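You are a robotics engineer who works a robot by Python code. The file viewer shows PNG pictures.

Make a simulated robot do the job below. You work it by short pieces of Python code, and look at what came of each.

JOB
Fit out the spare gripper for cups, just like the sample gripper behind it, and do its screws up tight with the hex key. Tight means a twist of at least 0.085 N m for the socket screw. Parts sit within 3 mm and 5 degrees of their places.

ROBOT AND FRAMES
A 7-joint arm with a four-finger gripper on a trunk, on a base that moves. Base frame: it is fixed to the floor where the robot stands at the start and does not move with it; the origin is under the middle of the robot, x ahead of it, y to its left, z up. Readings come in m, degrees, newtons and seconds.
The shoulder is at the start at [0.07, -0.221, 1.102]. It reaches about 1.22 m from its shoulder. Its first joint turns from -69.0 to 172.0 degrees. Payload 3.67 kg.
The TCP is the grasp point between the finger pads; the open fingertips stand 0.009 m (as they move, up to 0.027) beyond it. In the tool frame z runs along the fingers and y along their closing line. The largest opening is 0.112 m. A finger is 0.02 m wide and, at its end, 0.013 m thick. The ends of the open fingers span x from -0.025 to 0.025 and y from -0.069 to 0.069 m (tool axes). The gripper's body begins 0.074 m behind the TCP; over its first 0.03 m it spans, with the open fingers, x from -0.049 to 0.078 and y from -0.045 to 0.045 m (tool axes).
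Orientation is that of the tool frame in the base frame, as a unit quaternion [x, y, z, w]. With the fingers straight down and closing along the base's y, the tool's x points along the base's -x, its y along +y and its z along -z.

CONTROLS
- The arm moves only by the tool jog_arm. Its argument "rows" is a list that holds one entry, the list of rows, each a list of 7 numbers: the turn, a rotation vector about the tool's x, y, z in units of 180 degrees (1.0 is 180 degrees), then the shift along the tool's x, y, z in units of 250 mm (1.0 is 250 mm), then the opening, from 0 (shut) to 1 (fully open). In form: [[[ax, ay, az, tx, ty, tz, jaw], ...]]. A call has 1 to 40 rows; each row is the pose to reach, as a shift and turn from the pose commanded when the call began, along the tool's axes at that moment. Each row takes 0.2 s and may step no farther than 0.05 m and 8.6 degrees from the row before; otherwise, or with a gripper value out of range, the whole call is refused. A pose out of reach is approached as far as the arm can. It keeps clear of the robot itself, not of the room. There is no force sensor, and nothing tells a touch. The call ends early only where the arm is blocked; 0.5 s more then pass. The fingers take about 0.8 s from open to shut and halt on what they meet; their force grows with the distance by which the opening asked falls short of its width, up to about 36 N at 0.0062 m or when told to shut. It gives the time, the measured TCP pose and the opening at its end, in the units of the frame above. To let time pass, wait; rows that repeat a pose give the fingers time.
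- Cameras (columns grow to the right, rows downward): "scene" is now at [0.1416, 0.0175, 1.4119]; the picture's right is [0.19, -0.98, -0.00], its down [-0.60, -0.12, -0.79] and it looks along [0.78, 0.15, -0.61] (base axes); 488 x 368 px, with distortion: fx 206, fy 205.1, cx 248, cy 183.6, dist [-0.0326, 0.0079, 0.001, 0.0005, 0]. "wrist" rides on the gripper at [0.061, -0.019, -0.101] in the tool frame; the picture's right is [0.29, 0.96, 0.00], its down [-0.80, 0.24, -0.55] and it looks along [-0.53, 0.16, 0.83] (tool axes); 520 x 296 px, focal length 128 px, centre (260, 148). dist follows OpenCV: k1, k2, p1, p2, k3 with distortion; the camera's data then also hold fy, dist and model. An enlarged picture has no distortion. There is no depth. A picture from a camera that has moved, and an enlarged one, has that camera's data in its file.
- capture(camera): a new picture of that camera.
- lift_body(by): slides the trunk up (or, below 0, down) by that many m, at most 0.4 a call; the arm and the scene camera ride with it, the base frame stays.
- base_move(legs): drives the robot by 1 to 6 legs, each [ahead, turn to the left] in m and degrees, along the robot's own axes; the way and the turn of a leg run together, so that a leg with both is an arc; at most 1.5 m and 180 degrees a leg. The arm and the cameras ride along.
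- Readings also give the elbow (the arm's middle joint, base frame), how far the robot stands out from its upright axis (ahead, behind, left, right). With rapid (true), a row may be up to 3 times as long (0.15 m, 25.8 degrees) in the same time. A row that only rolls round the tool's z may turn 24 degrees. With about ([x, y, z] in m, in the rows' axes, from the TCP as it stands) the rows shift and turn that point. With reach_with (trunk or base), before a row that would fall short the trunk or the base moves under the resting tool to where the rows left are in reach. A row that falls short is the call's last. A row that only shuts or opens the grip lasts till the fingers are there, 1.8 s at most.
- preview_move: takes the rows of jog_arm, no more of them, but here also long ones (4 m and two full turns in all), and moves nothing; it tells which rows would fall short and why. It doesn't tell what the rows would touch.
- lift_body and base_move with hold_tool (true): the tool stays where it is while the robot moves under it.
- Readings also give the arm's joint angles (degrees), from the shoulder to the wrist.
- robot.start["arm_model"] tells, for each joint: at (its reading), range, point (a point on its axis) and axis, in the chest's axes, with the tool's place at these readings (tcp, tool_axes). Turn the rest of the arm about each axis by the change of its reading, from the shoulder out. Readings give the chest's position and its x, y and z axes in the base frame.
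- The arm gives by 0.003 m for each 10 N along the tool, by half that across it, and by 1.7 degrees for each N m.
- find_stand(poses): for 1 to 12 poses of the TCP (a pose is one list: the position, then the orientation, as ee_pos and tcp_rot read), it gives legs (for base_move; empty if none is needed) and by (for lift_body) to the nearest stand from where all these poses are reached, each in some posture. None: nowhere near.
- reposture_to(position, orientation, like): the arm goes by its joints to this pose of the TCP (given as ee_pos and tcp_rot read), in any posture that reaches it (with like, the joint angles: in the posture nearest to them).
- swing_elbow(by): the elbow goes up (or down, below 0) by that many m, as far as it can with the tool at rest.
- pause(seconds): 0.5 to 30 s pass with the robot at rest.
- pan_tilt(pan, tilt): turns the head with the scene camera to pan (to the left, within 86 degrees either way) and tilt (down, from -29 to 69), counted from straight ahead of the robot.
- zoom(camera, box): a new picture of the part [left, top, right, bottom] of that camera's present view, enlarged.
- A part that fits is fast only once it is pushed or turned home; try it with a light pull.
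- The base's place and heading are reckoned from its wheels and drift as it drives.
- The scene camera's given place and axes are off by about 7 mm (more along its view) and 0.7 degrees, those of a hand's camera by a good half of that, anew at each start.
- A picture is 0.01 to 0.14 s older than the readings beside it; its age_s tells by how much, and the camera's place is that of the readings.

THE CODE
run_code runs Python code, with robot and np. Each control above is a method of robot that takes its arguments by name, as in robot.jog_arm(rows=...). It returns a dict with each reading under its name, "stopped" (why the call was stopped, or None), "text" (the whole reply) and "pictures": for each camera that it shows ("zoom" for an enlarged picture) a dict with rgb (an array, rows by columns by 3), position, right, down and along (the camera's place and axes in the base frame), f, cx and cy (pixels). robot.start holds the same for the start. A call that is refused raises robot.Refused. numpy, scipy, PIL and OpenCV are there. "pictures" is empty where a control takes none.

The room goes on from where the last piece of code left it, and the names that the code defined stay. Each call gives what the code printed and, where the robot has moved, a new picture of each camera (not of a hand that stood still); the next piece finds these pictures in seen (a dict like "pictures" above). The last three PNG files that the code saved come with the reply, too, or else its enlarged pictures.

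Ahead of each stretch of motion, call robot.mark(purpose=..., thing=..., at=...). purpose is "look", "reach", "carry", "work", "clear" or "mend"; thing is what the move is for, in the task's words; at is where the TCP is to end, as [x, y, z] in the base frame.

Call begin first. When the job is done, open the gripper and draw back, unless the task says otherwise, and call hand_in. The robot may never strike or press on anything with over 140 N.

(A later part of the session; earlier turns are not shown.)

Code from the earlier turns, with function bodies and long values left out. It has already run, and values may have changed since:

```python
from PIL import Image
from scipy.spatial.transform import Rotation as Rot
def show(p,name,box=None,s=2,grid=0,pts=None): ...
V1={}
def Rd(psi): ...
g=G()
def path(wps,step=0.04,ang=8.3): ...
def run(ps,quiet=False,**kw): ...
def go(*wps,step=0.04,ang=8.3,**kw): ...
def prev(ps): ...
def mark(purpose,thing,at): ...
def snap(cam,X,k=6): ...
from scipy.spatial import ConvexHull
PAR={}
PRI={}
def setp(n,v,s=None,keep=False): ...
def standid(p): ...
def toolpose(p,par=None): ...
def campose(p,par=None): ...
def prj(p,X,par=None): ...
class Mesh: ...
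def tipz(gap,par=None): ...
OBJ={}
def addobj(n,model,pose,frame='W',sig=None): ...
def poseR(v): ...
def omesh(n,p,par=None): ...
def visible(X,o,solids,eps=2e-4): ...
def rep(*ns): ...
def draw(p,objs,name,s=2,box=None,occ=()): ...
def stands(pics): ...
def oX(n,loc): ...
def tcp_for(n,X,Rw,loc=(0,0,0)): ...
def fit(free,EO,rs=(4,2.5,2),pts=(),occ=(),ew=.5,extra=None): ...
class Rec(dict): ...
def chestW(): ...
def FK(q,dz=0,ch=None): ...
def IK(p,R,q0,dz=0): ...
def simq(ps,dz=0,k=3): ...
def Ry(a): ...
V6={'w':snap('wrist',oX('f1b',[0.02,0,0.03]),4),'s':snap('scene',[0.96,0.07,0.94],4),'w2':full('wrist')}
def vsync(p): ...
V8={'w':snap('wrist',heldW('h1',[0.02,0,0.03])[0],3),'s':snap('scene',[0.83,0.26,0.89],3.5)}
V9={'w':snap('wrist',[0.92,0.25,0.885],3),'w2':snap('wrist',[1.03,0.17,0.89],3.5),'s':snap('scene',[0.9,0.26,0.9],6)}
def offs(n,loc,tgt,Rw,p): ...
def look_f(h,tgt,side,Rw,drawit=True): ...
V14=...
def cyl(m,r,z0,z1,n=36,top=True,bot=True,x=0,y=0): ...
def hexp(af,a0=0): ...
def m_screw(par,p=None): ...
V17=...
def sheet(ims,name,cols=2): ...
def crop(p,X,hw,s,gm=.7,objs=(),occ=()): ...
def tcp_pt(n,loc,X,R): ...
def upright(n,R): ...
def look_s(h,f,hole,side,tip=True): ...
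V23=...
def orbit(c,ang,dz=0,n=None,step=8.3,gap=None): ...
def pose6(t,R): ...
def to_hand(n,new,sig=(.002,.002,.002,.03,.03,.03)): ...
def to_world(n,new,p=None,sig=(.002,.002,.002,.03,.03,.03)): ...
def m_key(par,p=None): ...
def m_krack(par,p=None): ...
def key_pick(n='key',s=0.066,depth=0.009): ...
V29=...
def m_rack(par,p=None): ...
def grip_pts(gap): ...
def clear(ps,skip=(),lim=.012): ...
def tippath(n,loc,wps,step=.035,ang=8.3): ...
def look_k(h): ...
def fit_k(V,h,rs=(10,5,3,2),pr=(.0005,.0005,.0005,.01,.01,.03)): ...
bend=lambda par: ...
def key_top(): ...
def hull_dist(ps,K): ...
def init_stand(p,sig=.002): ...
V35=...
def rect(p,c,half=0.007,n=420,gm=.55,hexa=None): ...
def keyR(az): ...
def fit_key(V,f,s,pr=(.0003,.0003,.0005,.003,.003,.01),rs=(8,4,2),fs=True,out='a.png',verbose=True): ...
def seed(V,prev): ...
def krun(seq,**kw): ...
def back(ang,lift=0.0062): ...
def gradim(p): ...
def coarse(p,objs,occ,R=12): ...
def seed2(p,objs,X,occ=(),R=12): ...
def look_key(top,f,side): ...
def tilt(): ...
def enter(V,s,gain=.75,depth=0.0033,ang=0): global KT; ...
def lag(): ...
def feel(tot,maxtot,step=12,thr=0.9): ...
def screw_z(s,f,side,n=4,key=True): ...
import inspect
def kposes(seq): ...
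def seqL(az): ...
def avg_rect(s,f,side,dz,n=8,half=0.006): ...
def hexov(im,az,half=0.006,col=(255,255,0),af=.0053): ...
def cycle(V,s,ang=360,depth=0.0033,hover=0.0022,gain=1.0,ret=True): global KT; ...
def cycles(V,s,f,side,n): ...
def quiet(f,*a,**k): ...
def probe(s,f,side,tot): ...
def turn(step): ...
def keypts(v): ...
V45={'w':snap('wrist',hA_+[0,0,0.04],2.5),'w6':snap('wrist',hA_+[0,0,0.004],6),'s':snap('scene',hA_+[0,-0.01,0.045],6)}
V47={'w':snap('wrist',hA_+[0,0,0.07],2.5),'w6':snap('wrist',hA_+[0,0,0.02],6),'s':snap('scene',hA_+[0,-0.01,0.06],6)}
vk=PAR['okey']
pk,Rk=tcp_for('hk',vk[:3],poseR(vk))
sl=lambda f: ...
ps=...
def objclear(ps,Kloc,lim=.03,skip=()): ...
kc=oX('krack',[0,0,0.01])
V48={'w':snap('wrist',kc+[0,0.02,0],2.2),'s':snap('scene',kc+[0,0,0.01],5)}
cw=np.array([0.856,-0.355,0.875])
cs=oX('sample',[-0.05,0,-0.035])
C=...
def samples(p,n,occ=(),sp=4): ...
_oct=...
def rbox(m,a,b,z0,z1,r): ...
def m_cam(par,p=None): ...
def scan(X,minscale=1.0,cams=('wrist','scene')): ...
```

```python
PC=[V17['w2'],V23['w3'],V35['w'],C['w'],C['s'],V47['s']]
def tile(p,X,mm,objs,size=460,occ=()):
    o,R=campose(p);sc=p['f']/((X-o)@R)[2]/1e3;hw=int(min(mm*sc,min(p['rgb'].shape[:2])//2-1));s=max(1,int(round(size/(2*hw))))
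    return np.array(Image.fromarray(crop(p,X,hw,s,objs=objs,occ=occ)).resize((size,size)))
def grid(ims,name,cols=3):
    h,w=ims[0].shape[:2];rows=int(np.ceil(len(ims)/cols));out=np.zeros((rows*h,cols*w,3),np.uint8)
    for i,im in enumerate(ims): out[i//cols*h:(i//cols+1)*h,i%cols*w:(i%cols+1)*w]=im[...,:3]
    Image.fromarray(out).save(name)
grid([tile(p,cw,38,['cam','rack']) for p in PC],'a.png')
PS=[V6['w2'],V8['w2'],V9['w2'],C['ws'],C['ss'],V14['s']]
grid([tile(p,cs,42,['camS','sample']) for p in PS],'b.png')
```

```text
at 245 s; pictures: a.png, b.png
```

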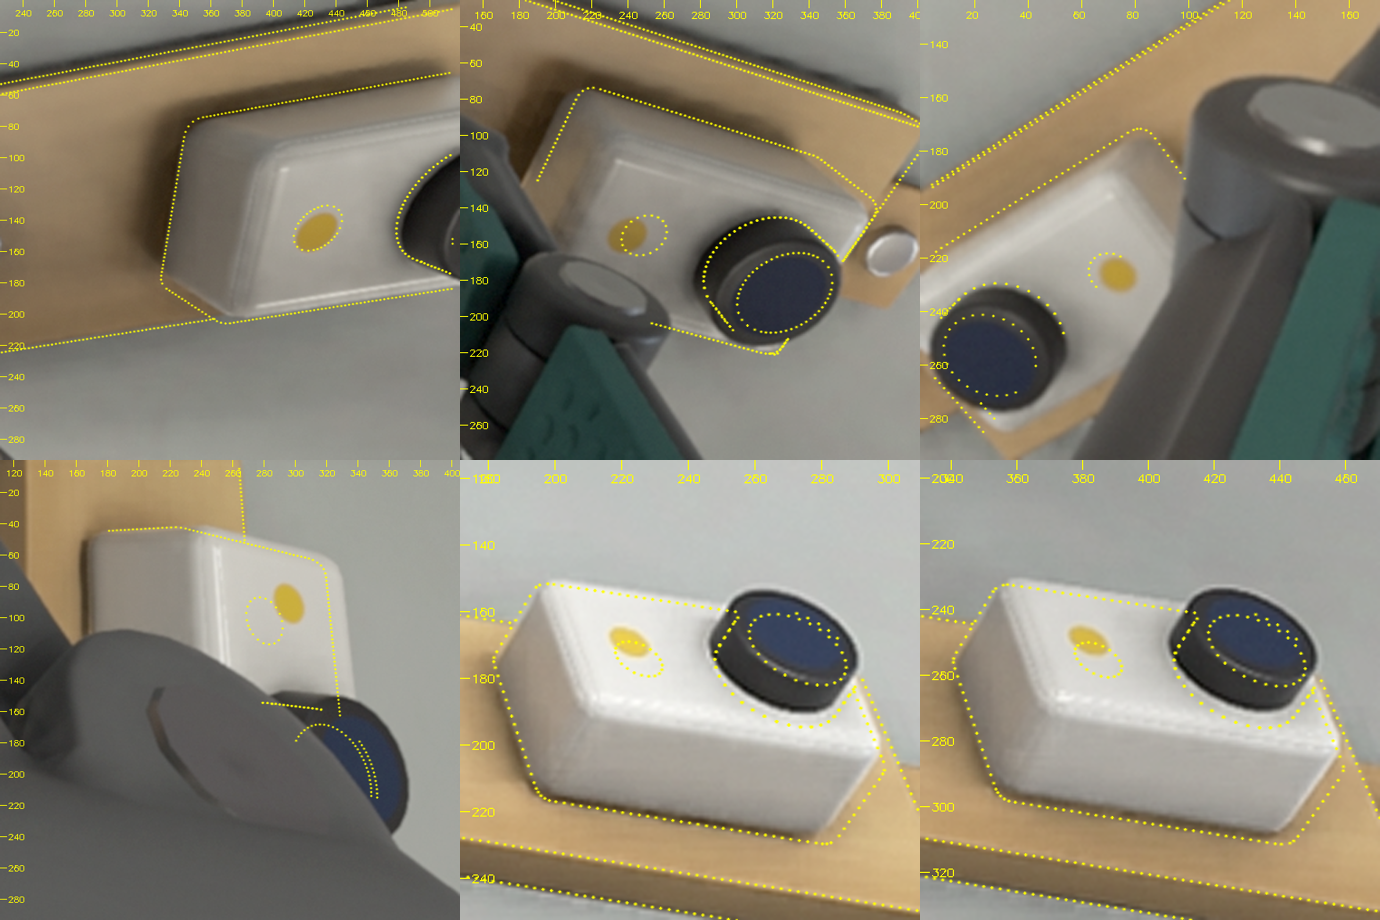

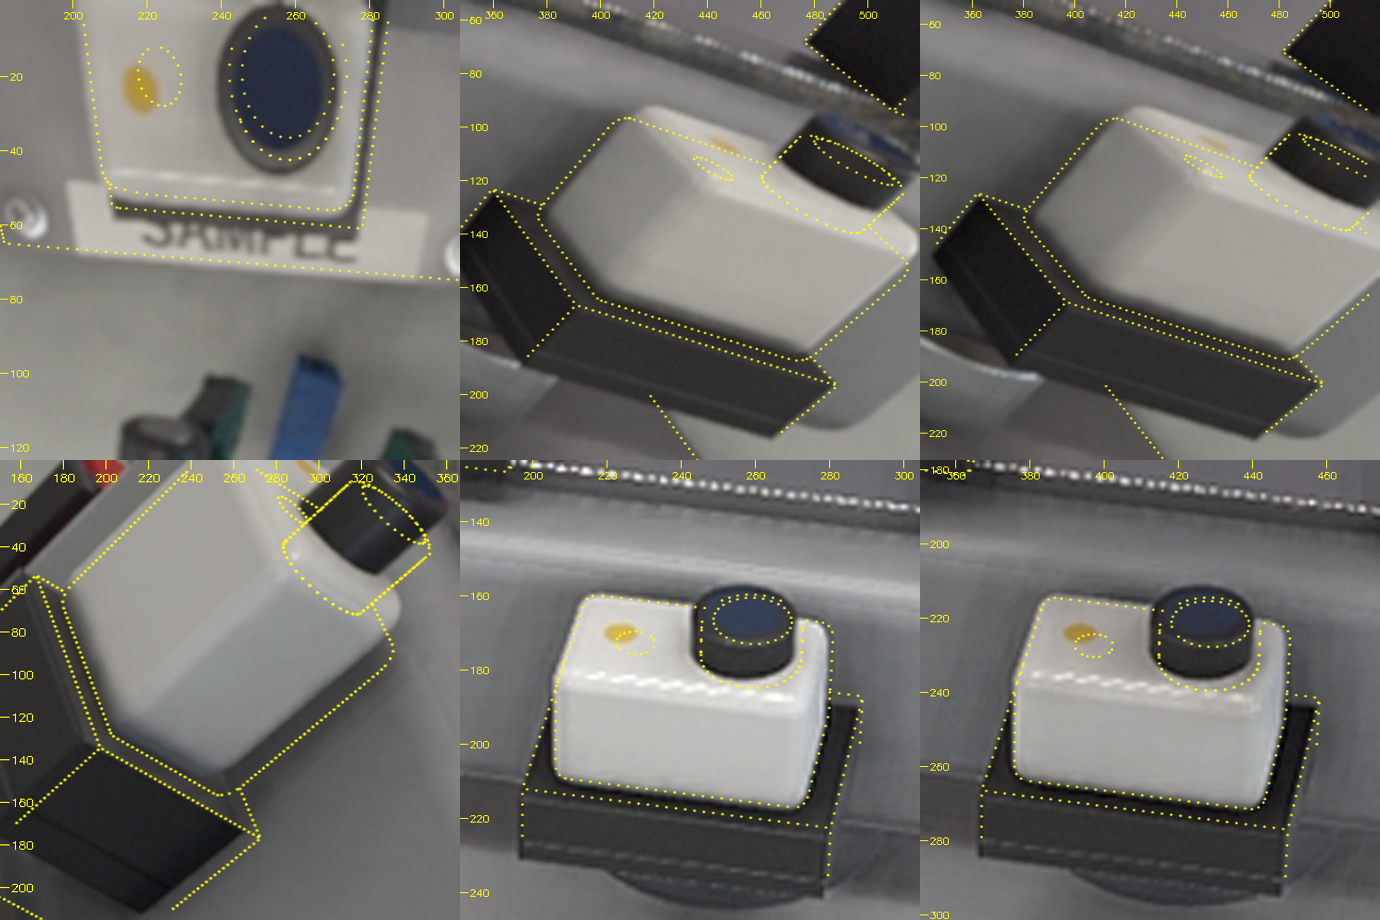

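```python
setp('dC',[14,22,24,2.5,0,-9,9.5,8,0,12.5,3,7.5],[2,2,3,1,.05,3,1,2,.05,3,1,1])
PC=[V17['w2'],V23['w3'],V23['w2'],V35['w'],C['w'],C['s'],V47['s'],V45['s'],V1['rack']]
EO=[(p,'cam') for p in PC]
fit(['dC','ocam'],EO,rs=(8,5,3,2),occ=('rack',));rep('dC','ocam')
EO2=EO+[(p,'rack') for p in PC]+[(V48['w'],'krack'),(V48['s'],'krack')]
fit(['dC','ocam']+stands(PC),EO2,rs=(3,2,1.5),occ=('rack','cam','hk'));rep('dC','ocam')
grid([tile(p,cw,38,['cam','rack']) for p in PC[:2]+PC[3:7]],'a.png')
print('cam in rack frame',poseR(PAR['orack']).T@(PAR['ocam'][:3]-PAR['orack'][:3])*1e3)
```

```text
edge med [('cam', 175, 0.22), ('cam', 101, 0.52), ('cam', 95, 0.65), ('cam', 80, 0.68), ('cam', 119, 0.23), ('cam', 154, 0.56), ('cam', 154, 0.15), ('cam', 154, 0.17), ('cam', 154, 0.16)]
dC [14.29 23.44 26.17  5.04 -0.05 -8.75  9.37  7.41  0.02 13.24  2.86  9.33]
ocam [ 856.11 -354.53  858.95] [ 0.03 -0.21  0.09] +- [0.03 0.04 0.08] [0.11 0.1  0.08]
edge med [('cam', 176, 0.12), ('cam', 179, 0.2), ('cam', 178, 0.19), ('cam', 82, 0.31), ('cam', 114, 0.21), ('cam', 152, 0.13), ('cam', 151, 0.15), ('cam', 151, 0.13), ('cam', 153, 0.12), ('rack', 259, 0.21), ('rack', 152, 0.42), ('rack', 176, 0.37), ('rack', 235, 0.5), ('rack', 10, 0.43), ('rack', 249, 0.13), ('rack', 293, 0.11), ('rack', 281, 0.09), ('rack', 297, 0.07), ('krack', 86, 0.31), ('krack', 281, 0.27)]
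dC [14.04 23.16 25.79  4.3   0.05 -8.85  9.34  7.55  0.02 13.1   2.88  9.05]
ocam [ 855.77 -354.37  859.48] [ 0.01 -0.06  0.23] +- [0.03 0.05 0.07] [0.1  0.1  0.08]
cam in rack frame [  0.1582 -44.9758  10.0784]
at 245 s; pictures: a.png
```

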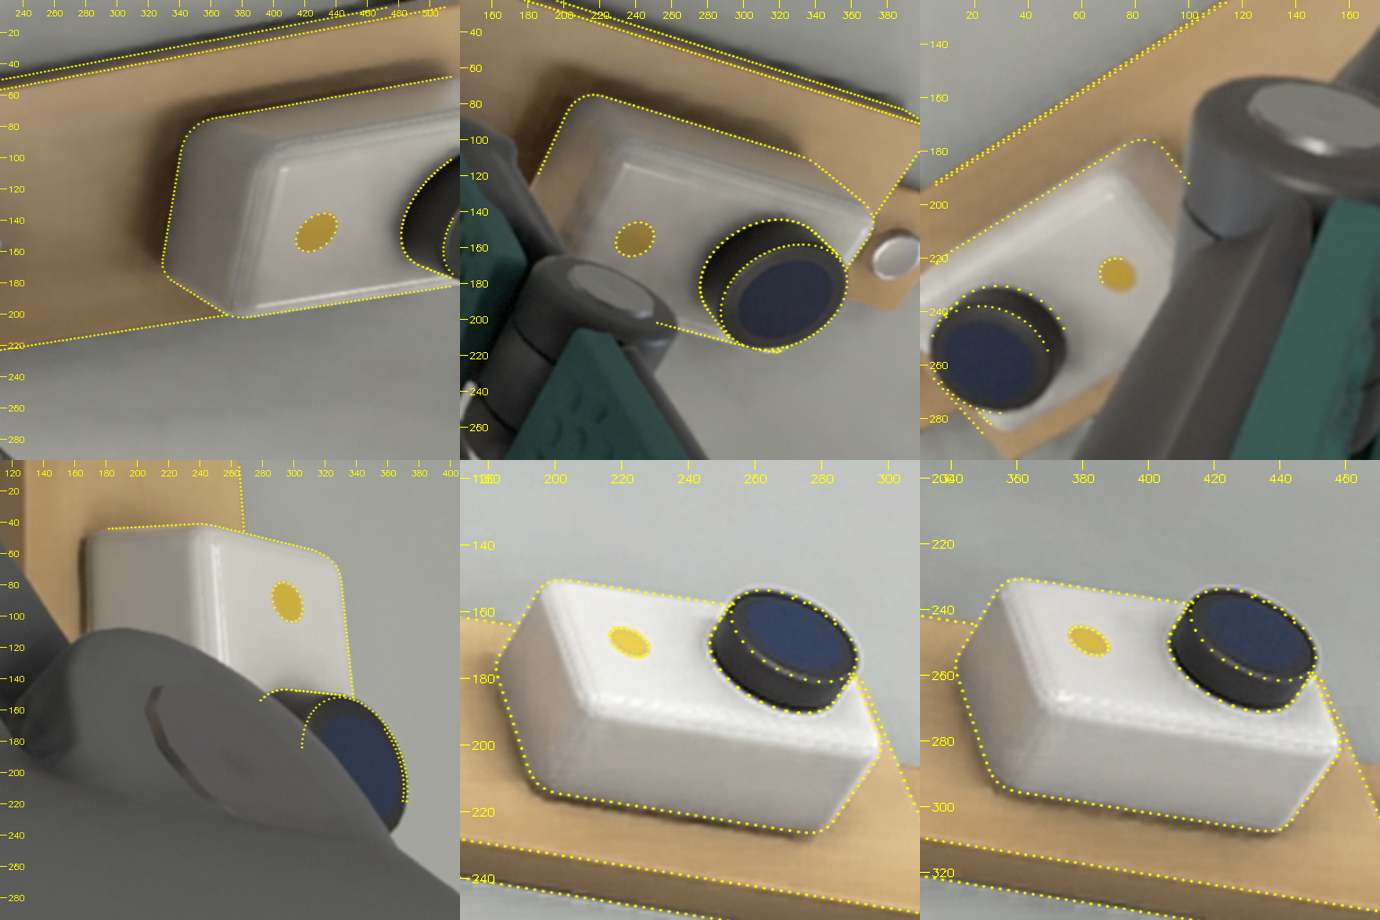

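```python
PS=[V6['w2'],V8['w2'],V9['w2'],C['ss'],V14['s'],V1['back'],V29['w2']]
fit(['ocamS'],[(p,'camS') for p in PS],rs=(6,4,2),occ=('sample',));rep('ocamS')
sv={k:PAR[k].copy() for k in stands(PS)}
def m_shelf(par,p=None):
    y0,y1,w,h,ys,yp,xp,rs,sx0,sx1,sw,sz,tx0,tx1,tw0,tw1,px,py,pz,ph=par['dS']*1e-3;m=Mesh()
    m.box(sx0,sx1,-sw/2,sw/2,sz-.0115,sz,skip=['b'])
    m.line([(tx0,-tw0/2,sz),(tx0,tw0/2,sz),(tx1,tw1/2,sz),(tx1,-tw1/2,sz)],True);return m
addobj('shS',m_shelf,PAR['osample'].copy(),'W',[.002,.002,.002,.002,.002,.01])
fit(['ocamS','oshS']+stands(PS),[(p,n) for p in PS for n in ('camS','shS')],rs=(3,2,1.5),occ=('camS','sample'));rep('ocamS','oshS')
print('cam in sample frame',poseR(PAR['oshS']).T@(PAR['ocamS'][:3]-PAR['oshS'][:3])*1e3,np.degrees(PAR['ocamS'][5]-PAR['oshS'][5]))
grid([tile(p,cs,42,['camS','shS']) for p in PS[:6]],'a.png')
so=oX('spare',[-0.05,0,-0.0476])
L=scan(so,1.5,('wrist',));print(L)
```

```text
edge med [('camS', 113, 0.16), ('camS', 100, 0.78), ('camS', 87, 0.62), ('camS', 119, 0.37), ('camS', 119, 0.23), ('camS', 119, 0.34), ('camS', 35, 0.46)]
ocamS [1022.85   91.43  909.38] [0.11 0.04 0.47] +- [0.07 0.06 0.03] [0.11 0.13 0.24]
edge med [('camS', 113, 0.14), ('shS', 25, 0.33), ('camS', 142, 0.28), ('shS', 48, 0.45), ('camS', 111, 0.18), ('shS', 51, 0.74), ('camS', 118, 0.16), ('shS', 44, 0.27), ('camS', 118, 0.15), ('shS', 45, 0.19), ('camS', 116, 0.15), ('shS', 45, 0.26), ('camS', 36, 0.13), ('shS', 30, 0.61)]
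ocamS [1023.99   91.16  908.63] [0.11 0.05 0.5 ] +- [0.44 0.29 0.37] [0.11 0.12 0.22]
oshS [1074.5    91.57  956.05] [0.04 0.07 0.46] +- [0.45 0.34 0.4 ] [0.1  0.11 0.18]
cam in sample frame [-50.453   -0.0302 -47.4889] 0.041490504975338675
[('V3', 'spare', 'wrist', np.float64(2.92), [215, 208, 183], True), ('V5', 'w', 'wrist', np.float64(2.61), [112, -28, 229], True), ('V11', 'w', 'wrist', np.float64(2.7), [107, -27, 219], True), ('V12', 'w', 'wrist', np.float64(2.77), [112, -29, 211], True), ('V13', 'w', 'wrist', np.float64(2.85), [110, -29, 204], True), ('V37', 'w2', 'wrist', np.float64(1.56), [5, -104, 271], True), ('V38', 'w2', 'wrist', np.float64(1.6), [2, -107, 262], True), ('V40', 'w', 'wrist', np.float64(2.79), [25, -131, 267], True), ('V42', 'w', 'wrist', np.float64(2.81), [25, -131, 264], True), ('V43', 'w', 'wrist', np.float64(2.81), [24, -131, 262], True), ('V44', 'w', 'wrist', np.float64(2.75), [106, -85, 256], True), ('V44', 'wk', 'wrist', np.float64(2.29), [106, -85, 256], True)]
at 245 s; pictures: a.png
```

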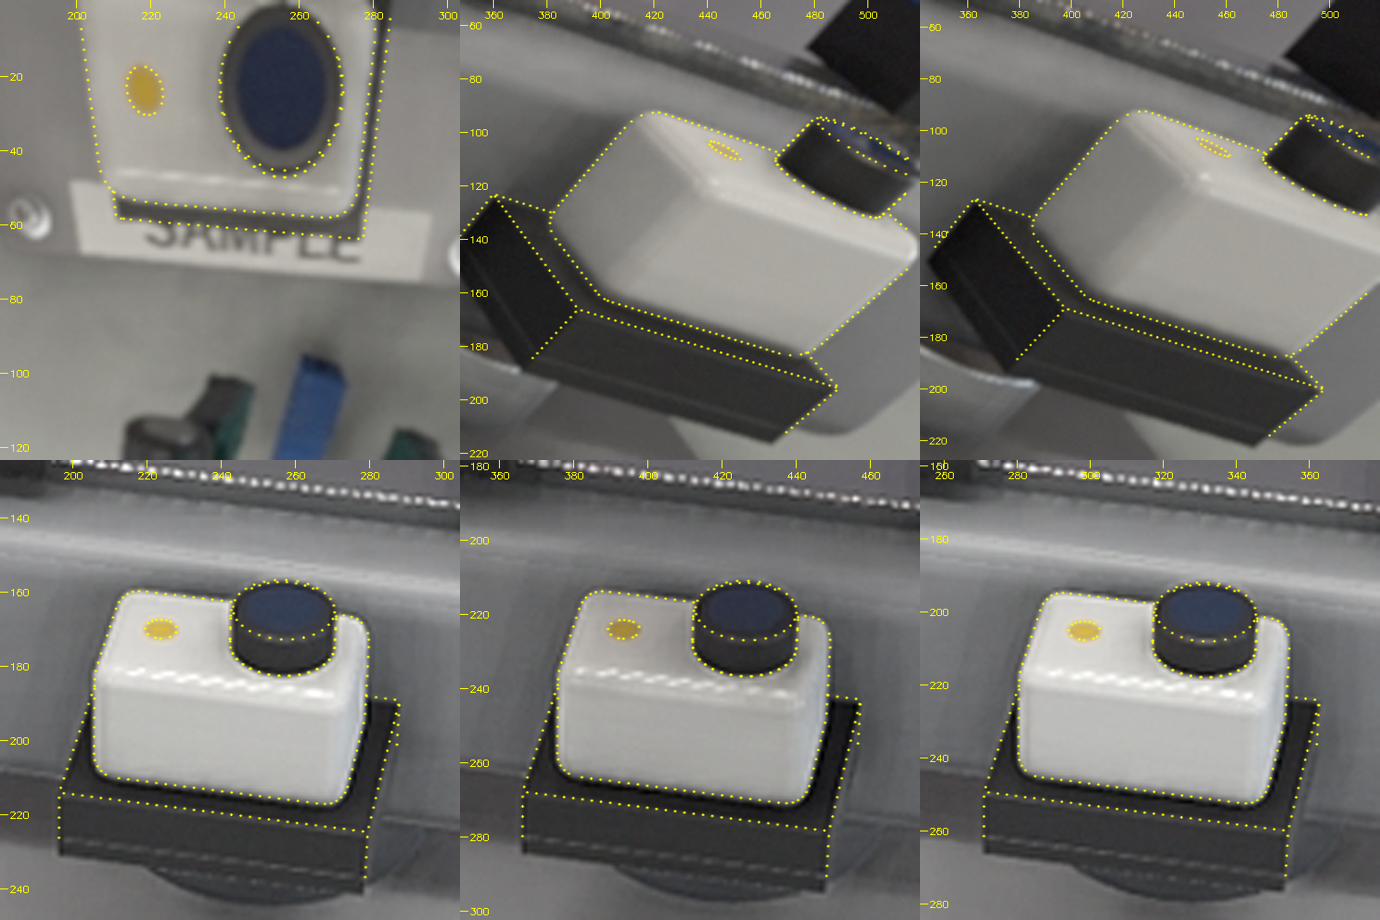

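```python
vsync(V48['s'])
pd_=np.array([g.cp[0],g.cp[1]-0.001,0.8885])
yc=np.degrees(PAR['ocam'][5]);Rc_=Rd(yc);GZ=0.005+tipz(0.046)
pc=oX('cam',[-0.015,0,GZ]);print(pc,tipz(.046))
Ra=g.cR;sl=lambda f:Rot.from_rotvec((Rc_*Ra.inv()).as_rotvec()*f)*Ra
ps1=path([(pd_+[0,0,0.004],None,None,1),(pd_,None,None,2),(pd_,None,0.022,1)])
sv=(g.cp,g.cR,g.cj);g.cp,g.cR,g.cj=ps1[-1]
ps2=path([(pd_+[0,-0.004,0.03],None,0.026,2),(pd_+[0.025,-0.012,0.055],sl(.25),0.04),(pc+[-0.02,0,0.062],sl(.8),0.062),(pc+[0,0,0.04],Rc_,0.062)])
g.cp,g.cR,g.cj=sv
clear(ps2,lim=.02);print(hull_dist(ps2,keypts(PAR['okey'])));prev(ps1+ps2);simq(ps1+ps2)
# reach check of the placing pose
pS=oX('spare',[-0.065,0,-0.0475+GZ]);clear([(pS,Rd(0.34),0.062/.112),(pS-[0,0,.004],Rd(0.34),0.046/.112)],lim=.03)
```

```text
[ 0.8407 -0.3544  0.8902] 0.02576177258268732
clearance {'table': (0.0174, 0), 'krack': (0.0038, 0), 'wcam': (0.0132, 15)}
[ 9.8 12.2 15.7 19.7 22.2 26.8 32.5 40.9 48.9 56.1 62.2 66.6 69.3 60.7 53.  62.7]
every row is in reach
0 [118.  92.  52. 130. 132.  55. -70.] 0.0 [ 0.33 -0.78  1.08]
3 [118.  92.  52. 130. 132.  55. -70.] 0.0 [ 0.33 -0.78  1.08]
6 [120.  90.  56. 129. 132.  61. -72.] 0.0 [ 0.34 -0.78  1.09]
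9 [121.  84.  58. 126. 130.  69. -82.] 0.0 [ 0.39 -0.77  1.13]
12 [120.  76.  62. 122. 124.  77. -96.] 0.0 [ 0.45 -0.75  1.16]
15 [ 118.   71.   65.  120.  114.   83. -111.] 0.0 [ 0.5  -0.74  1.18]
18 [ 116.   68.   67.  122.  103.   85. -123.] 0.0 [ 0.52 -0.72  1.19]
19 [ 116.   67.   67.  123.   99.   85. -126.] 0.0 [ 0.53 -0.72  1.19]
clearance {'body': (0.0105, 0), 'shelf': (0.0, 1), 'slR': (0.0225, 0), 'slL': (0.023, 0), 'upR': (0.0195, 1), 'upL': (0.0201, 1)}
at 245 s; pictures: scene, wrist
```

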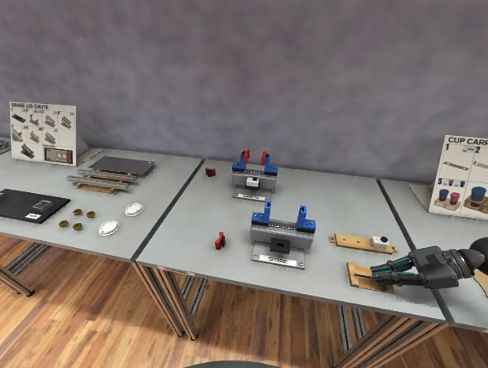

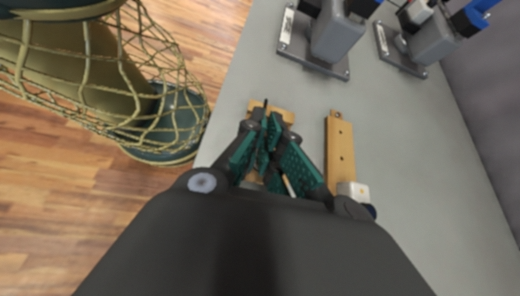

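```python
mark('carry','hex key',pd_);r=run(ps1)
mark('reach','camera',pc);r=run(ps2)
cm=oX('cam',[0,0,0.013])
V49={'w':snap('wrist',cm,3),'w2':snap('wrist',cm+[0,0.04,-0.01],1.8),'s':snap('scene',cm+[0,0.02,0],6),'k':snap('scene',kc,6)}
init_stand(V49['s']);print(seed2(V49['w'],['rack','cam'],cm,()))
fit(stands([V49['s']]),[(V49['w'],'rack'),(V49['w2'],'rack'),(V49['s'],'rack'),(V49['w'],'cam'),(V49['s'],'cam')],rs=(6,3,2),occ=('cam',));rep(*stands([V49['s']]))
t,M=toolpose(V49['s']);print('actual-cmd',(t-g.cp)*1e3)
draw(V49['w'],['cam','rack'],'a.png',2);draw(V49['k'],['key','krack'],'b.png',2)
```

```text
t 246.5 pW [ 0.7242 -0.3225  0.8895] yaw -87.59 gap 0.0222 err mm [2.1 0.3 1. ] deg [ 0.06 -0.01  0.09] q [118.3, 91.4, 52.1, 130.2, 131.8, 54.5, -70.6] stop None
t 250.1 pW [ 0.8415 -0.3533  0.9308] yaw 0.16 gap 0.0618 err mm [0.8 1.1 0.6] deg [ 0.01  0.   -0.07] q [123.1, 65.0, 57.9, 122.2, 100.6, 81.7, -127.2] stop None
[0 2]
edge med [('rack', 164, 0.15), ('rack', 95, 0.21), ('rack', 302, 0.14), ('cam', 156, 0.2), ('cam', 123, 0.24)]
tS0.8415_-0.3533_0.9308 [-1.01 -0.42  0.15] [-0.06  0.08  0.02] +- [0.15 0.08 0.21] [0.08 0.09 0.04]
sS0.8415_-0.3533_0.9308 [ 0.17  0.01 -0.  ] [-0.02 -0.    0.03] +- [0.25 0.25 0.26] [0.02 0.02 0.02]
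actual-cmd [-0.2103  0.705   0.7255]
at 250 s; pictures: scene, wrist, a.png, b.png
```

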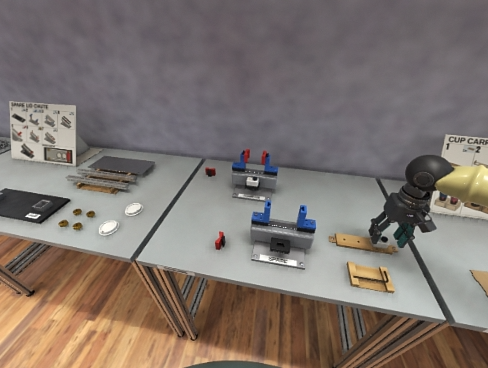

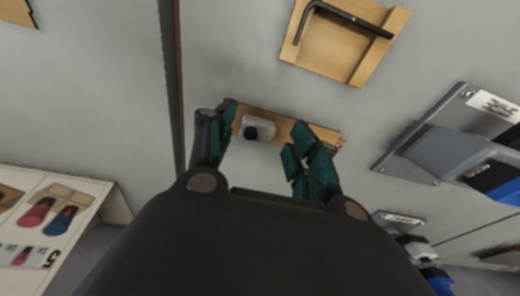

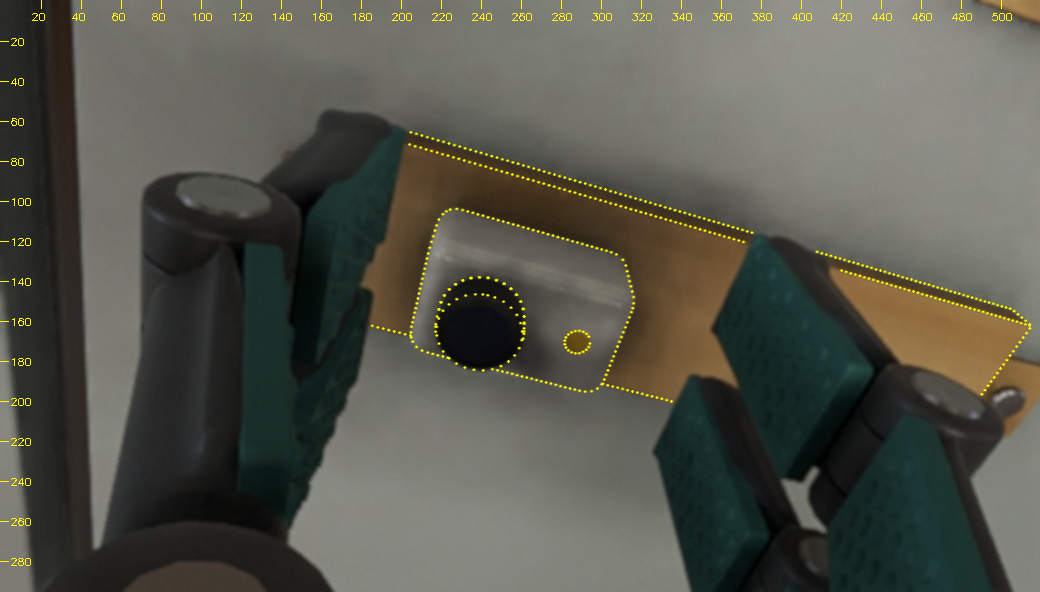

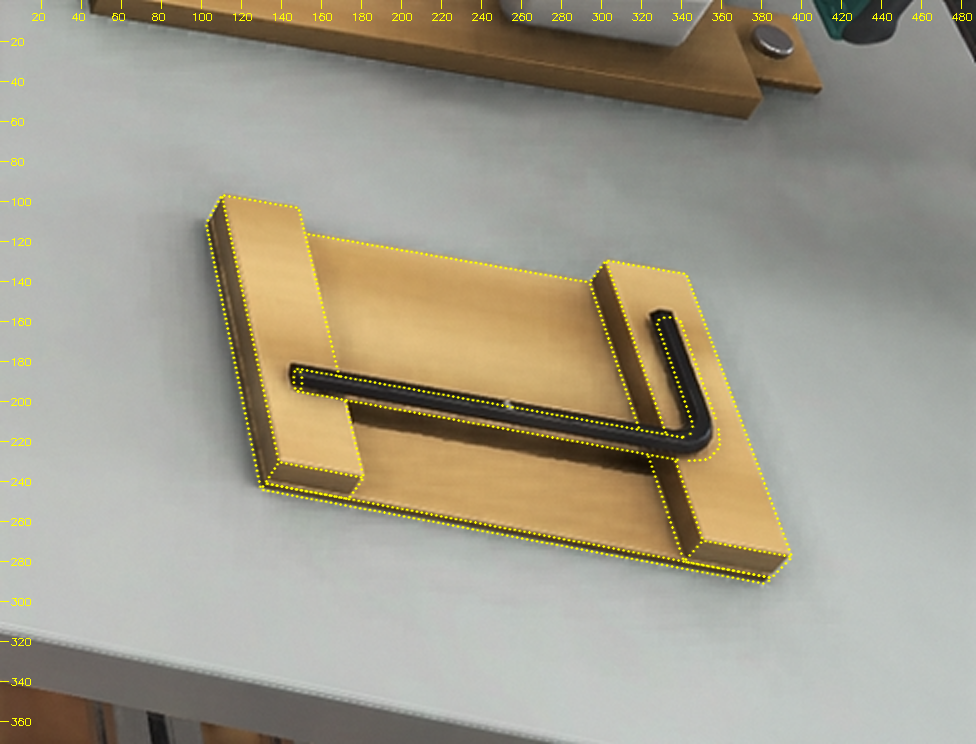

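```python
vsync(V49['s'])
mark('reach','camera',pc)
r=go((pc+[0,0,0.012],Rc_,0.058,1),(pc,Rc_,0.055,2),(None,None,0.0,1))
V50={'w':snap('wrist',cm,2.5),'s':snap('scene',cm+[0,0.02,0],6)}
init_stand(V50['s']);print(seed2(V50['w'],['rack'],cm,('cam',)))
fit(stands([V50['s']]),[(V50['w'],'rack'),(V50['s'],'rack'),(V50['w'],'cam'),(V50['s'],'cam')],rs=(6,3,2),occ=('cam',));rep(*stands([V50['s']]))
vsync(V50['s']);to_hand('cam','hC');rep('ohC')
mark('carry','camera',g.cp+[0,0,0.03])
r=go((g.cp+[0,0,0.012],None,None,2),(g.cp+[0,0,0.026],None,None,1))
V51={'w':snap('wrist',cm+[0,0,.02],2.5),'s':snap('scene',cm+[0,0.02,0.01],6)}
draw(V51['w'],['hC','rack'],'a.png',2);show(V51['s'],'b.png',[140,90,400,300],4,20)
```

```text
t 252.4 pW [ 0.8409 -0.3539  0.8893] yaw 0.17 gap 0.0461 err mm [ 0.1  0.6 -0.9] deg [-0.09 -0.22 -0.07] q [119.5, 65.2, 57.1, 122.7, 96.8, 78.8, -126.4] stop None
[0 0]
edge med [('rack', 133, 0.2), ('rack', 245, 0.15), ('cam', 138, 0.28), ('cam', 67, 0.25)]
tS0.8409_-0.3539_0.8893 [-0.38 -0.52  1.44] [-0.11 -0.01 -0.05] +- [0.13 0.07 0.2 ] [0.07 0.1  0.06]
sS0.8409_-0.3539_0.8893 [ 0.17 -0.05 -0.13] [ 0.01 -0.01  0.01] +- [0.26 0.25 0.26] [0.02 0.02 0.02]
ohC [ 15.15   0.1  -31.34] [0.2  0.17 0.12] +- [ 0.  0. -0.] [0. 0. 0.]
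t 253.5 pW [ 0.842  -0.3533  0.9161] yaw 0.10 gap 0.0461 err mm [ 1.5  1.1 -0.7] deg [-0.07 -0.02 -0.01] q [121.5, 65.2, 57.9, 122.6, 98.8, 80.8, -126.7] stop None
at 253 s; pictures: scene, wrist, a.png, b.png
```

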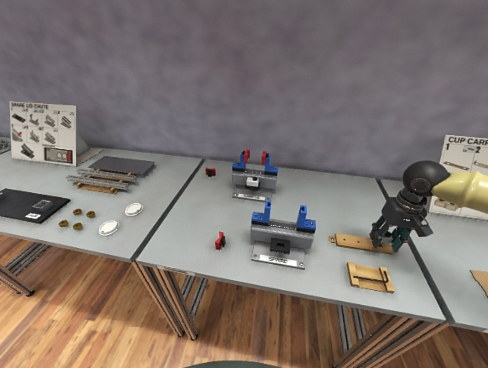

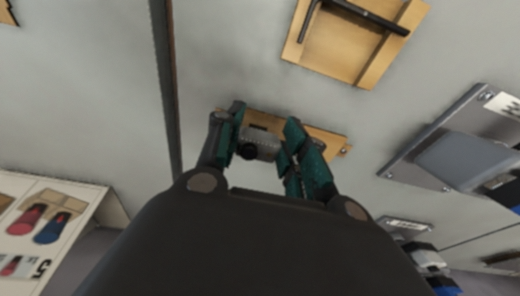

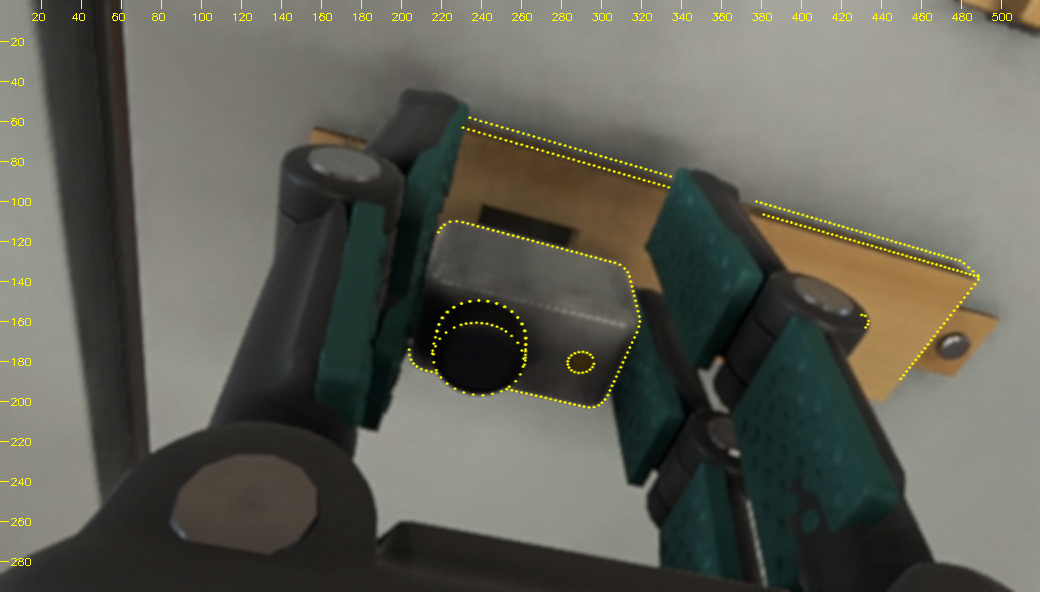

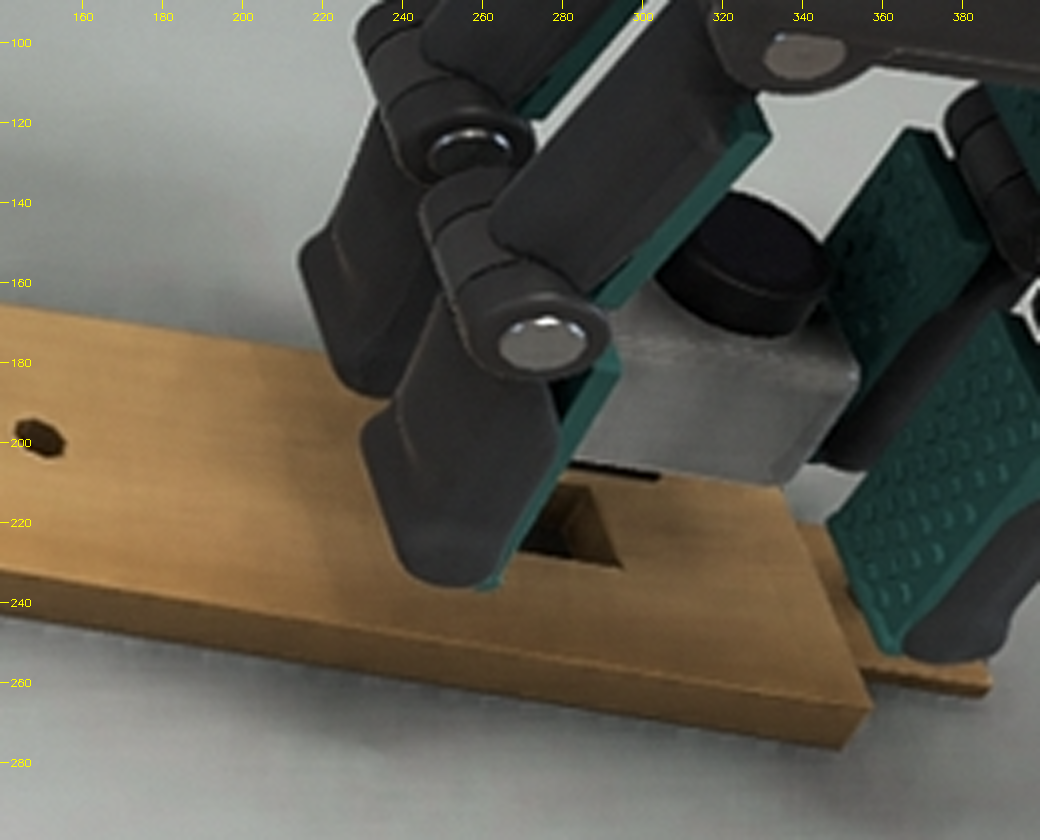

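```python
PRI['ohC']=(PAR['ohC'].copy(),np.array([.001,.001,.001,.02,.02,.02]))
fit(['ohC'],[(V51['w'],'hC'),(V51['s'],'hC')],rs=(3,2,1.5),occ=());rep('ohC')
seat=oX('spare',[-0.0501,0,-0.0475]);Rs=poseR(PAR['ospare'])
pS,RS=tcp_for('hC',seat,Rs);print(pS)
ps=path([([0.825,-0.325,0.945],None,None),([0.775,-0.245,0.968],RS,None),([0.742,-0.165,0.972],RS,None),(pS+[-0.003,-0.03,0.028],RS,None),(pS+[0,-0.003,0.021],RS,None),(pS+[0,0,0.0135],RS,None)])
Cl=np.array(m_cam(PAR).V+[(x,y,-.008) for x in(-.006,.006) for y in (-.012,.012)])@poseR(PAR['ohC']).T+PAR['ohC'][:3]
clear(ps,lim=.02,skip=('wcam',));objclear(ps,Cl,.02,skip=('wcam',));print(len(ps))
mark('carry','camera',pS);r=run(ps)
def look_c():
    V={'w':snap('wrist',seat+[0,0,0.012],2.8),'w2':snap('wrist',seat+[0.01,0,0.0],1.4),'s':snap('scene',seat+[0.01,0,0.01],6),'s2':snap('scene',seat+[0.04,0,0.04],4)}
    init_stand(V['s']);n='t'+standid(V['s']);PAR[n][:3]=(g.cp-V['s']['tp'])*.6
    return V
V=look_c()
draw(V['w'],['hC','spare'],'a.png',2);draw(V['s'],['hC','spare'],'b.png',2)
```

```text
edge med [('hC', 143, 0.25), ('hC', 45, 0.64)]
ohC [ 14.41  -0.08 -30.96] [ 0.18  1.15 -0.05] +- [0.13 0.14 0.16] [0.33 0.28 0.33]
[ 0.7391 -0.0399  0.94  ]
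clearance {'body': (0.0101, 8), 'shelf': (0.0179, 12)}
object clearance {'body': (0.0064, 8), 'slR': (0.019, 8), 'shelf': (0.0049, 12)}
13
t 256.4 pW [ 0.7395 -0.0402  0.954 ] yaw 0.61 gap 0.0461 err mm [ 0.5 -0.4  0.5] deg [ 0.28 -0.14  0.22] q [121.1, 31.8, 68.5, 130.6, 106.9, 70.5, -89.1] stop None
at 256 s; pictures: scene, wrist, a.png, b.png
```

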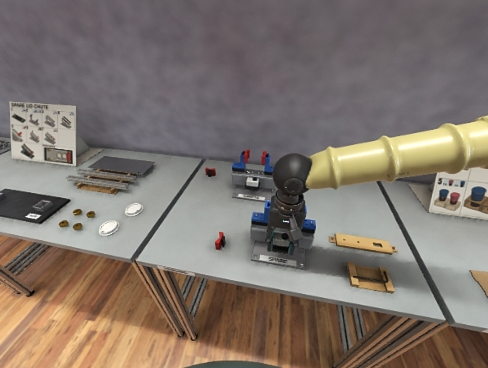

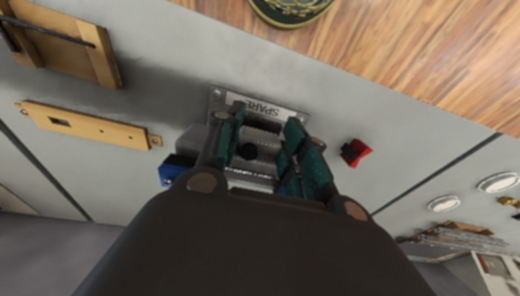

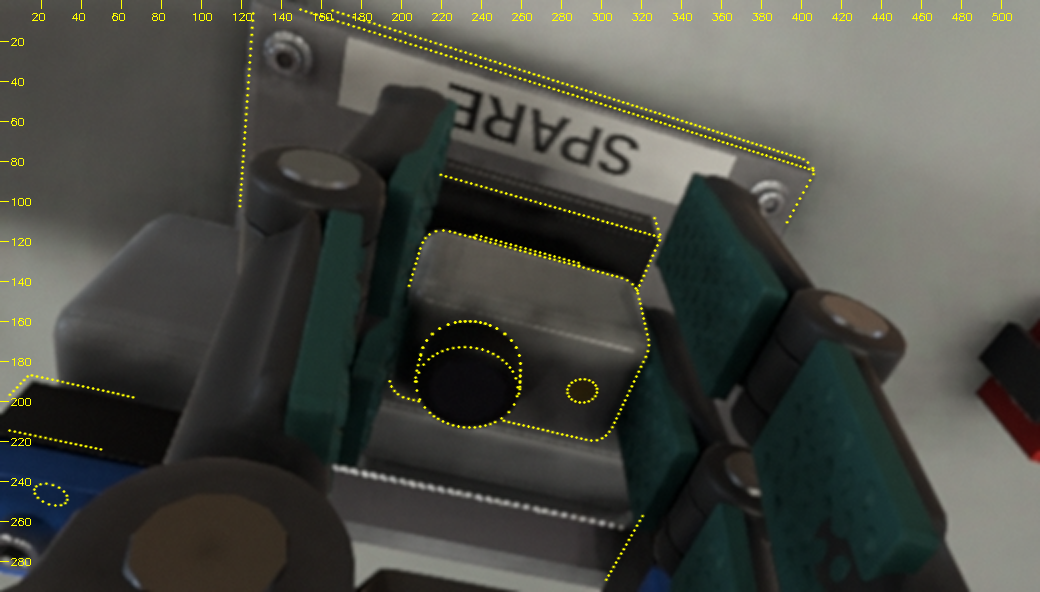

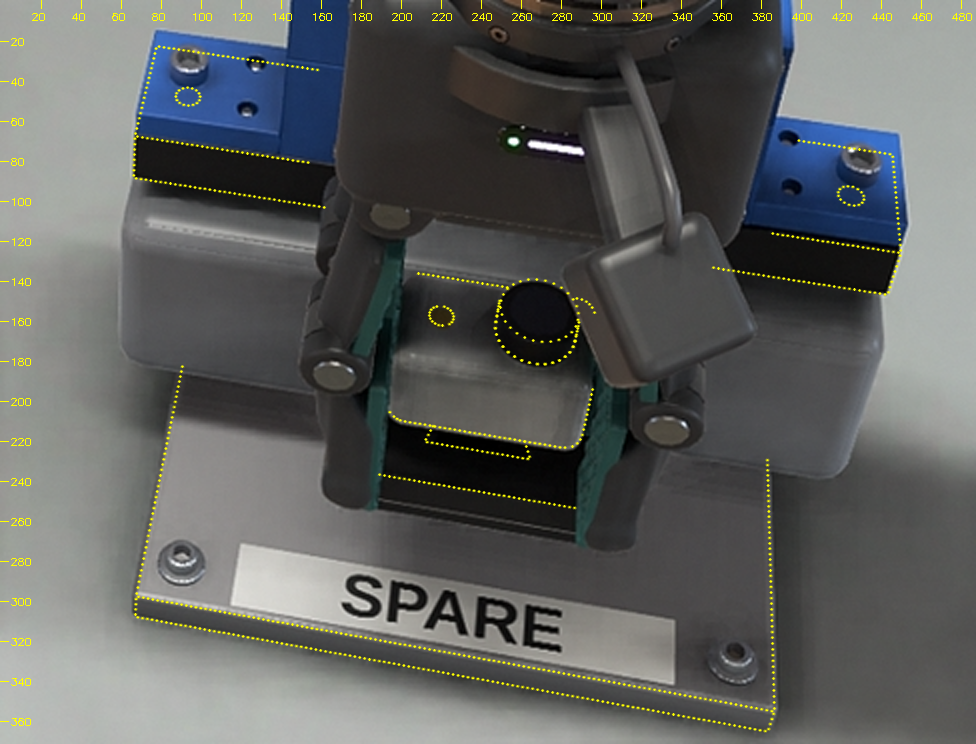

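```python
OCC=('spare','fL','fR','hC','sR','sL')
def fit_c(V,rs=(4,3,2),pr=(.0005,.0005,.0007,.01,.01,.01)):
    E0=[(V['w'],'spare'),(V['w2'],'spare'),(V['s'],'spare'),(V['s'],'fR'),(V['s'],'fL'),(V['w2'],'fR')]
    fit(stands([V['s']]),E0,rs=rs,occ=OCC)
    PRI['ohC']=(PAR['ohC'].copy(),np.array(pr))
    fit(stands([V['s']])+['ohC'],E0+[(V['w'],'hC'),(V['s'],'hC')],rs=(3,2,1.5),occ=OCC);rep('ohC',*stands([V['s']]))
    offs('hC',[0,0,-0.008],seat+[0,0,-.008],Rs,V['s']);print('actual-cmd',(toolpose(V['s'])[0]-g.cp)*1e3)
    c=seat+[0,0,0.008]
    def T_(p,objs,hw,s):
        q=dict(p);return crop(q,c,hw,s,gm=.5,objs=objs,occ=OCC if objs else ())
    sheet([T_(V['w'],(),85,4),T_(V['w'],['hC','spare'],85,4),T_(V['s'],(),68,5),T_(V['s'],['hC','spare'],68,5)],'a.png')
fit_c(V)
```

```text
edge med [('spare', 214, 0.23), ('spare', 133, 0.51), ('spare', 329, 0.59), ('fR', 66, 0.63), ('fL', 101, 0.46), ('fR', 20, 1.12)]
edge med [('spare', 212, 0.21), ('spare', 129, 0.51), ('spare', 320, 0.57), ('fR', 64, 0.52), ('fL', 100, 0.43), ('fR', 14, 0.52), ('hC', 139, 0.18), ('hC', 121, 0.26)]
ohC [ 14.4    0.06 -31.2 ] [0.21 1.57 0.25] +- [0.13 0.12 0.22] [0.25 0.22 0.24]
tS0.7395_-0.0402_0.9540 [-0.71  0.42 -0.62] [ 0.21  0.24 -0.05] +- [0.13 0.1  0.17] [0.07 0.07 0.05]
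sS0.7395_-0.0402_0.9540 [ 0.1   0.03 -0.29] [ 0.06 -0.02 -0.02] +- [0.23 0.23 0.19] [0.02 0.02 0.02]
off mm [-0.38  0.58 13.11] deg [0.51 0.52 0.47]
actual-cmd [-0.2386  0.0597 -0.132 ]
at 256 s; pictures: a.png
```

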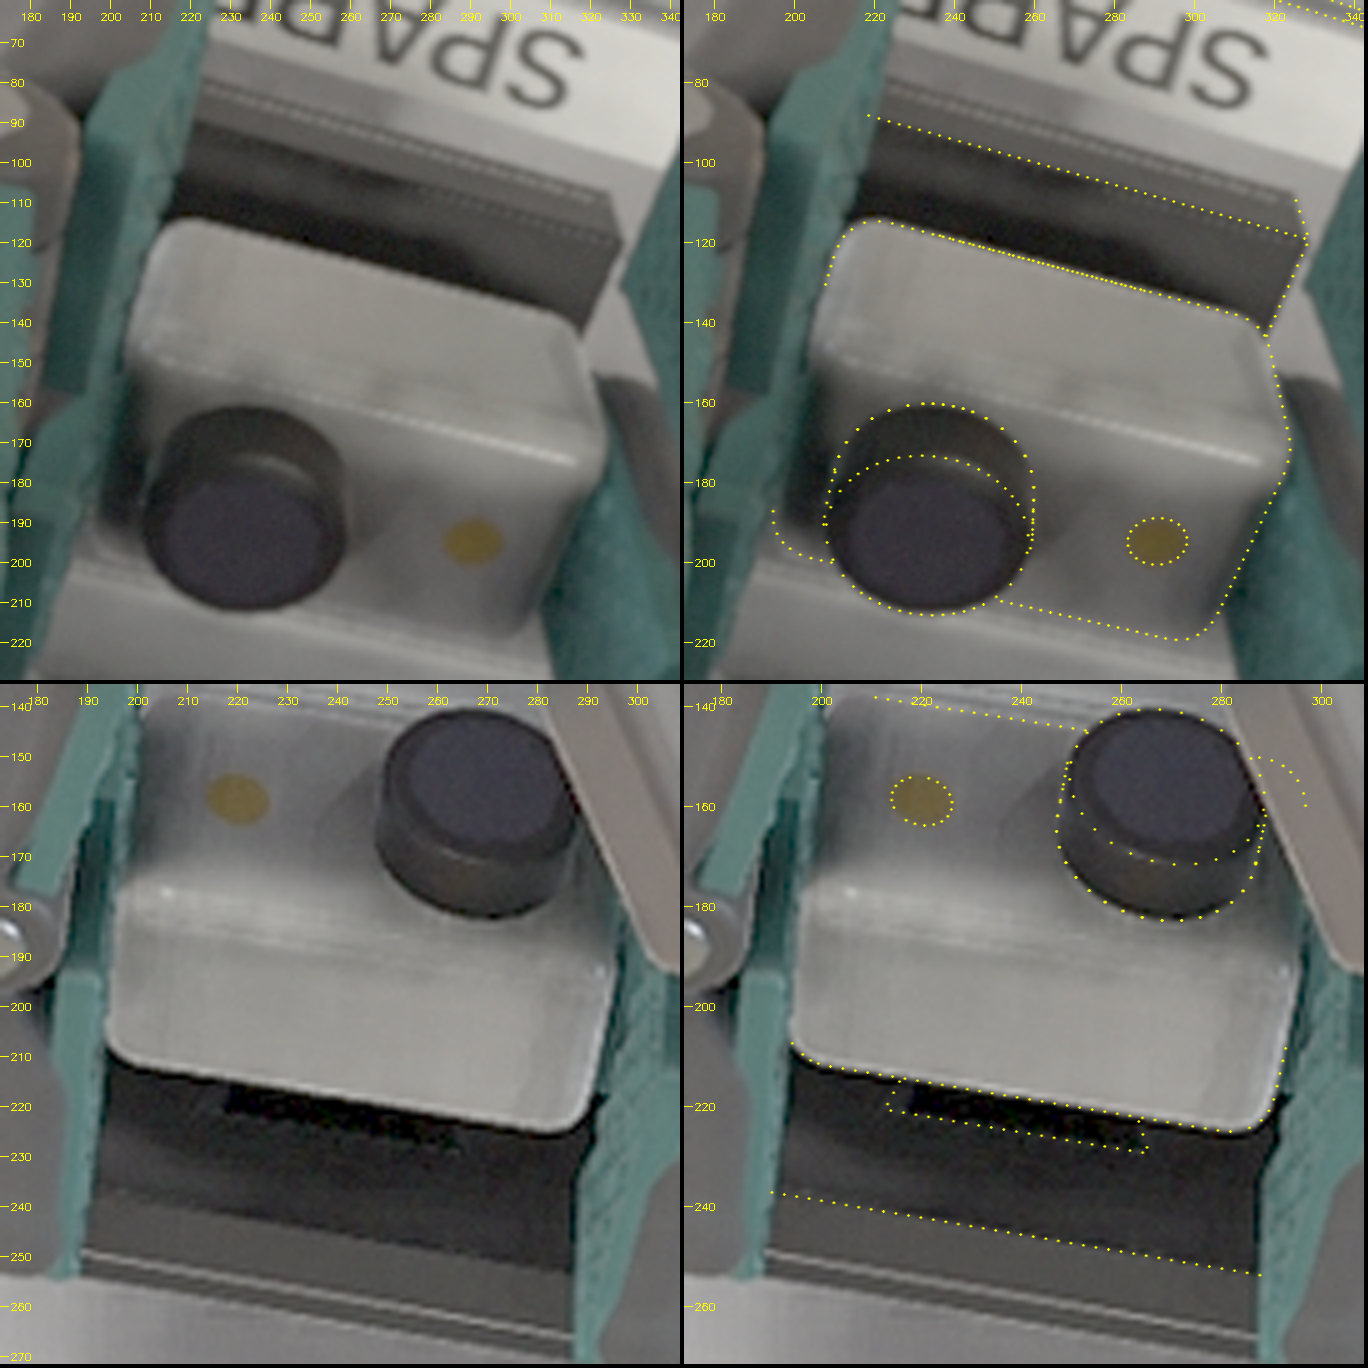

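```python
vsync(V['s']);pS,RS=tcp_for('hC',seat,Rs)
ps=path([(pS+[0,0,0.0098],RS,None,1),(pS+[0,0,0.0072],RS,None,1),(pS+[0,0,0.004],RS,None,1)])
mark('carry','camera',pS);r=run(ps)
V=look_c();fit_c(V)
```

```text
t 257.2 pW [ 0.7396 -0.0386  0.9438] yaw 0.18 gap 0.0461 err mm [ 0.7  1.3 -0.3] deg [-0.33 -0.36  0.08] q [120.9, 31.2, 67.7, 130.9, 105.4, 70.2, -87.7] stop None
edge med [('spare', 193, 0.23), ('spare', 125, 0.44), ('spare', 309, 0.54), ('fR', 72, 0.42), ('fL', 101, 0.54), ('fR', 16, 1.16)]
edge med [('spare', 189, 0.25), ('spare', 113, 0.41), ('spare', 301, 0.52), ('fR', 71, 0.35), ('fL', 98, 0.54), ('fR', 14, 0.72), ('hC', 137, 0.32), ('hC', 117, 0.13)]
ohC [ 14.24  -0.03 -30.4 ] [ 0.31  1.07 -0.08] +- [0.13 0.11 0.23] [0.25 0.22 0.24]
tS0.7396_-0.0386_0.9438 [-0.61 -0.7   0.34] [0.12 0.18 0.03] +- [0.14 0.1  0.18] [0.07 0.07 0.06]
sS0.7396_-0.0386_0.9438 [-0.11  0.15  0.08] [ 0.07 -0.   -0.04] +- [0.23 0.23 0.19] [0.02 0.02 0.02]
off mm [0.14 0.4  4.85] deg [-0.1  -0.68 -0.23]
actual-cmd [0.12   0.5831 0.011 ]
at 257 s; pictures: scene, wrist, a.png
```

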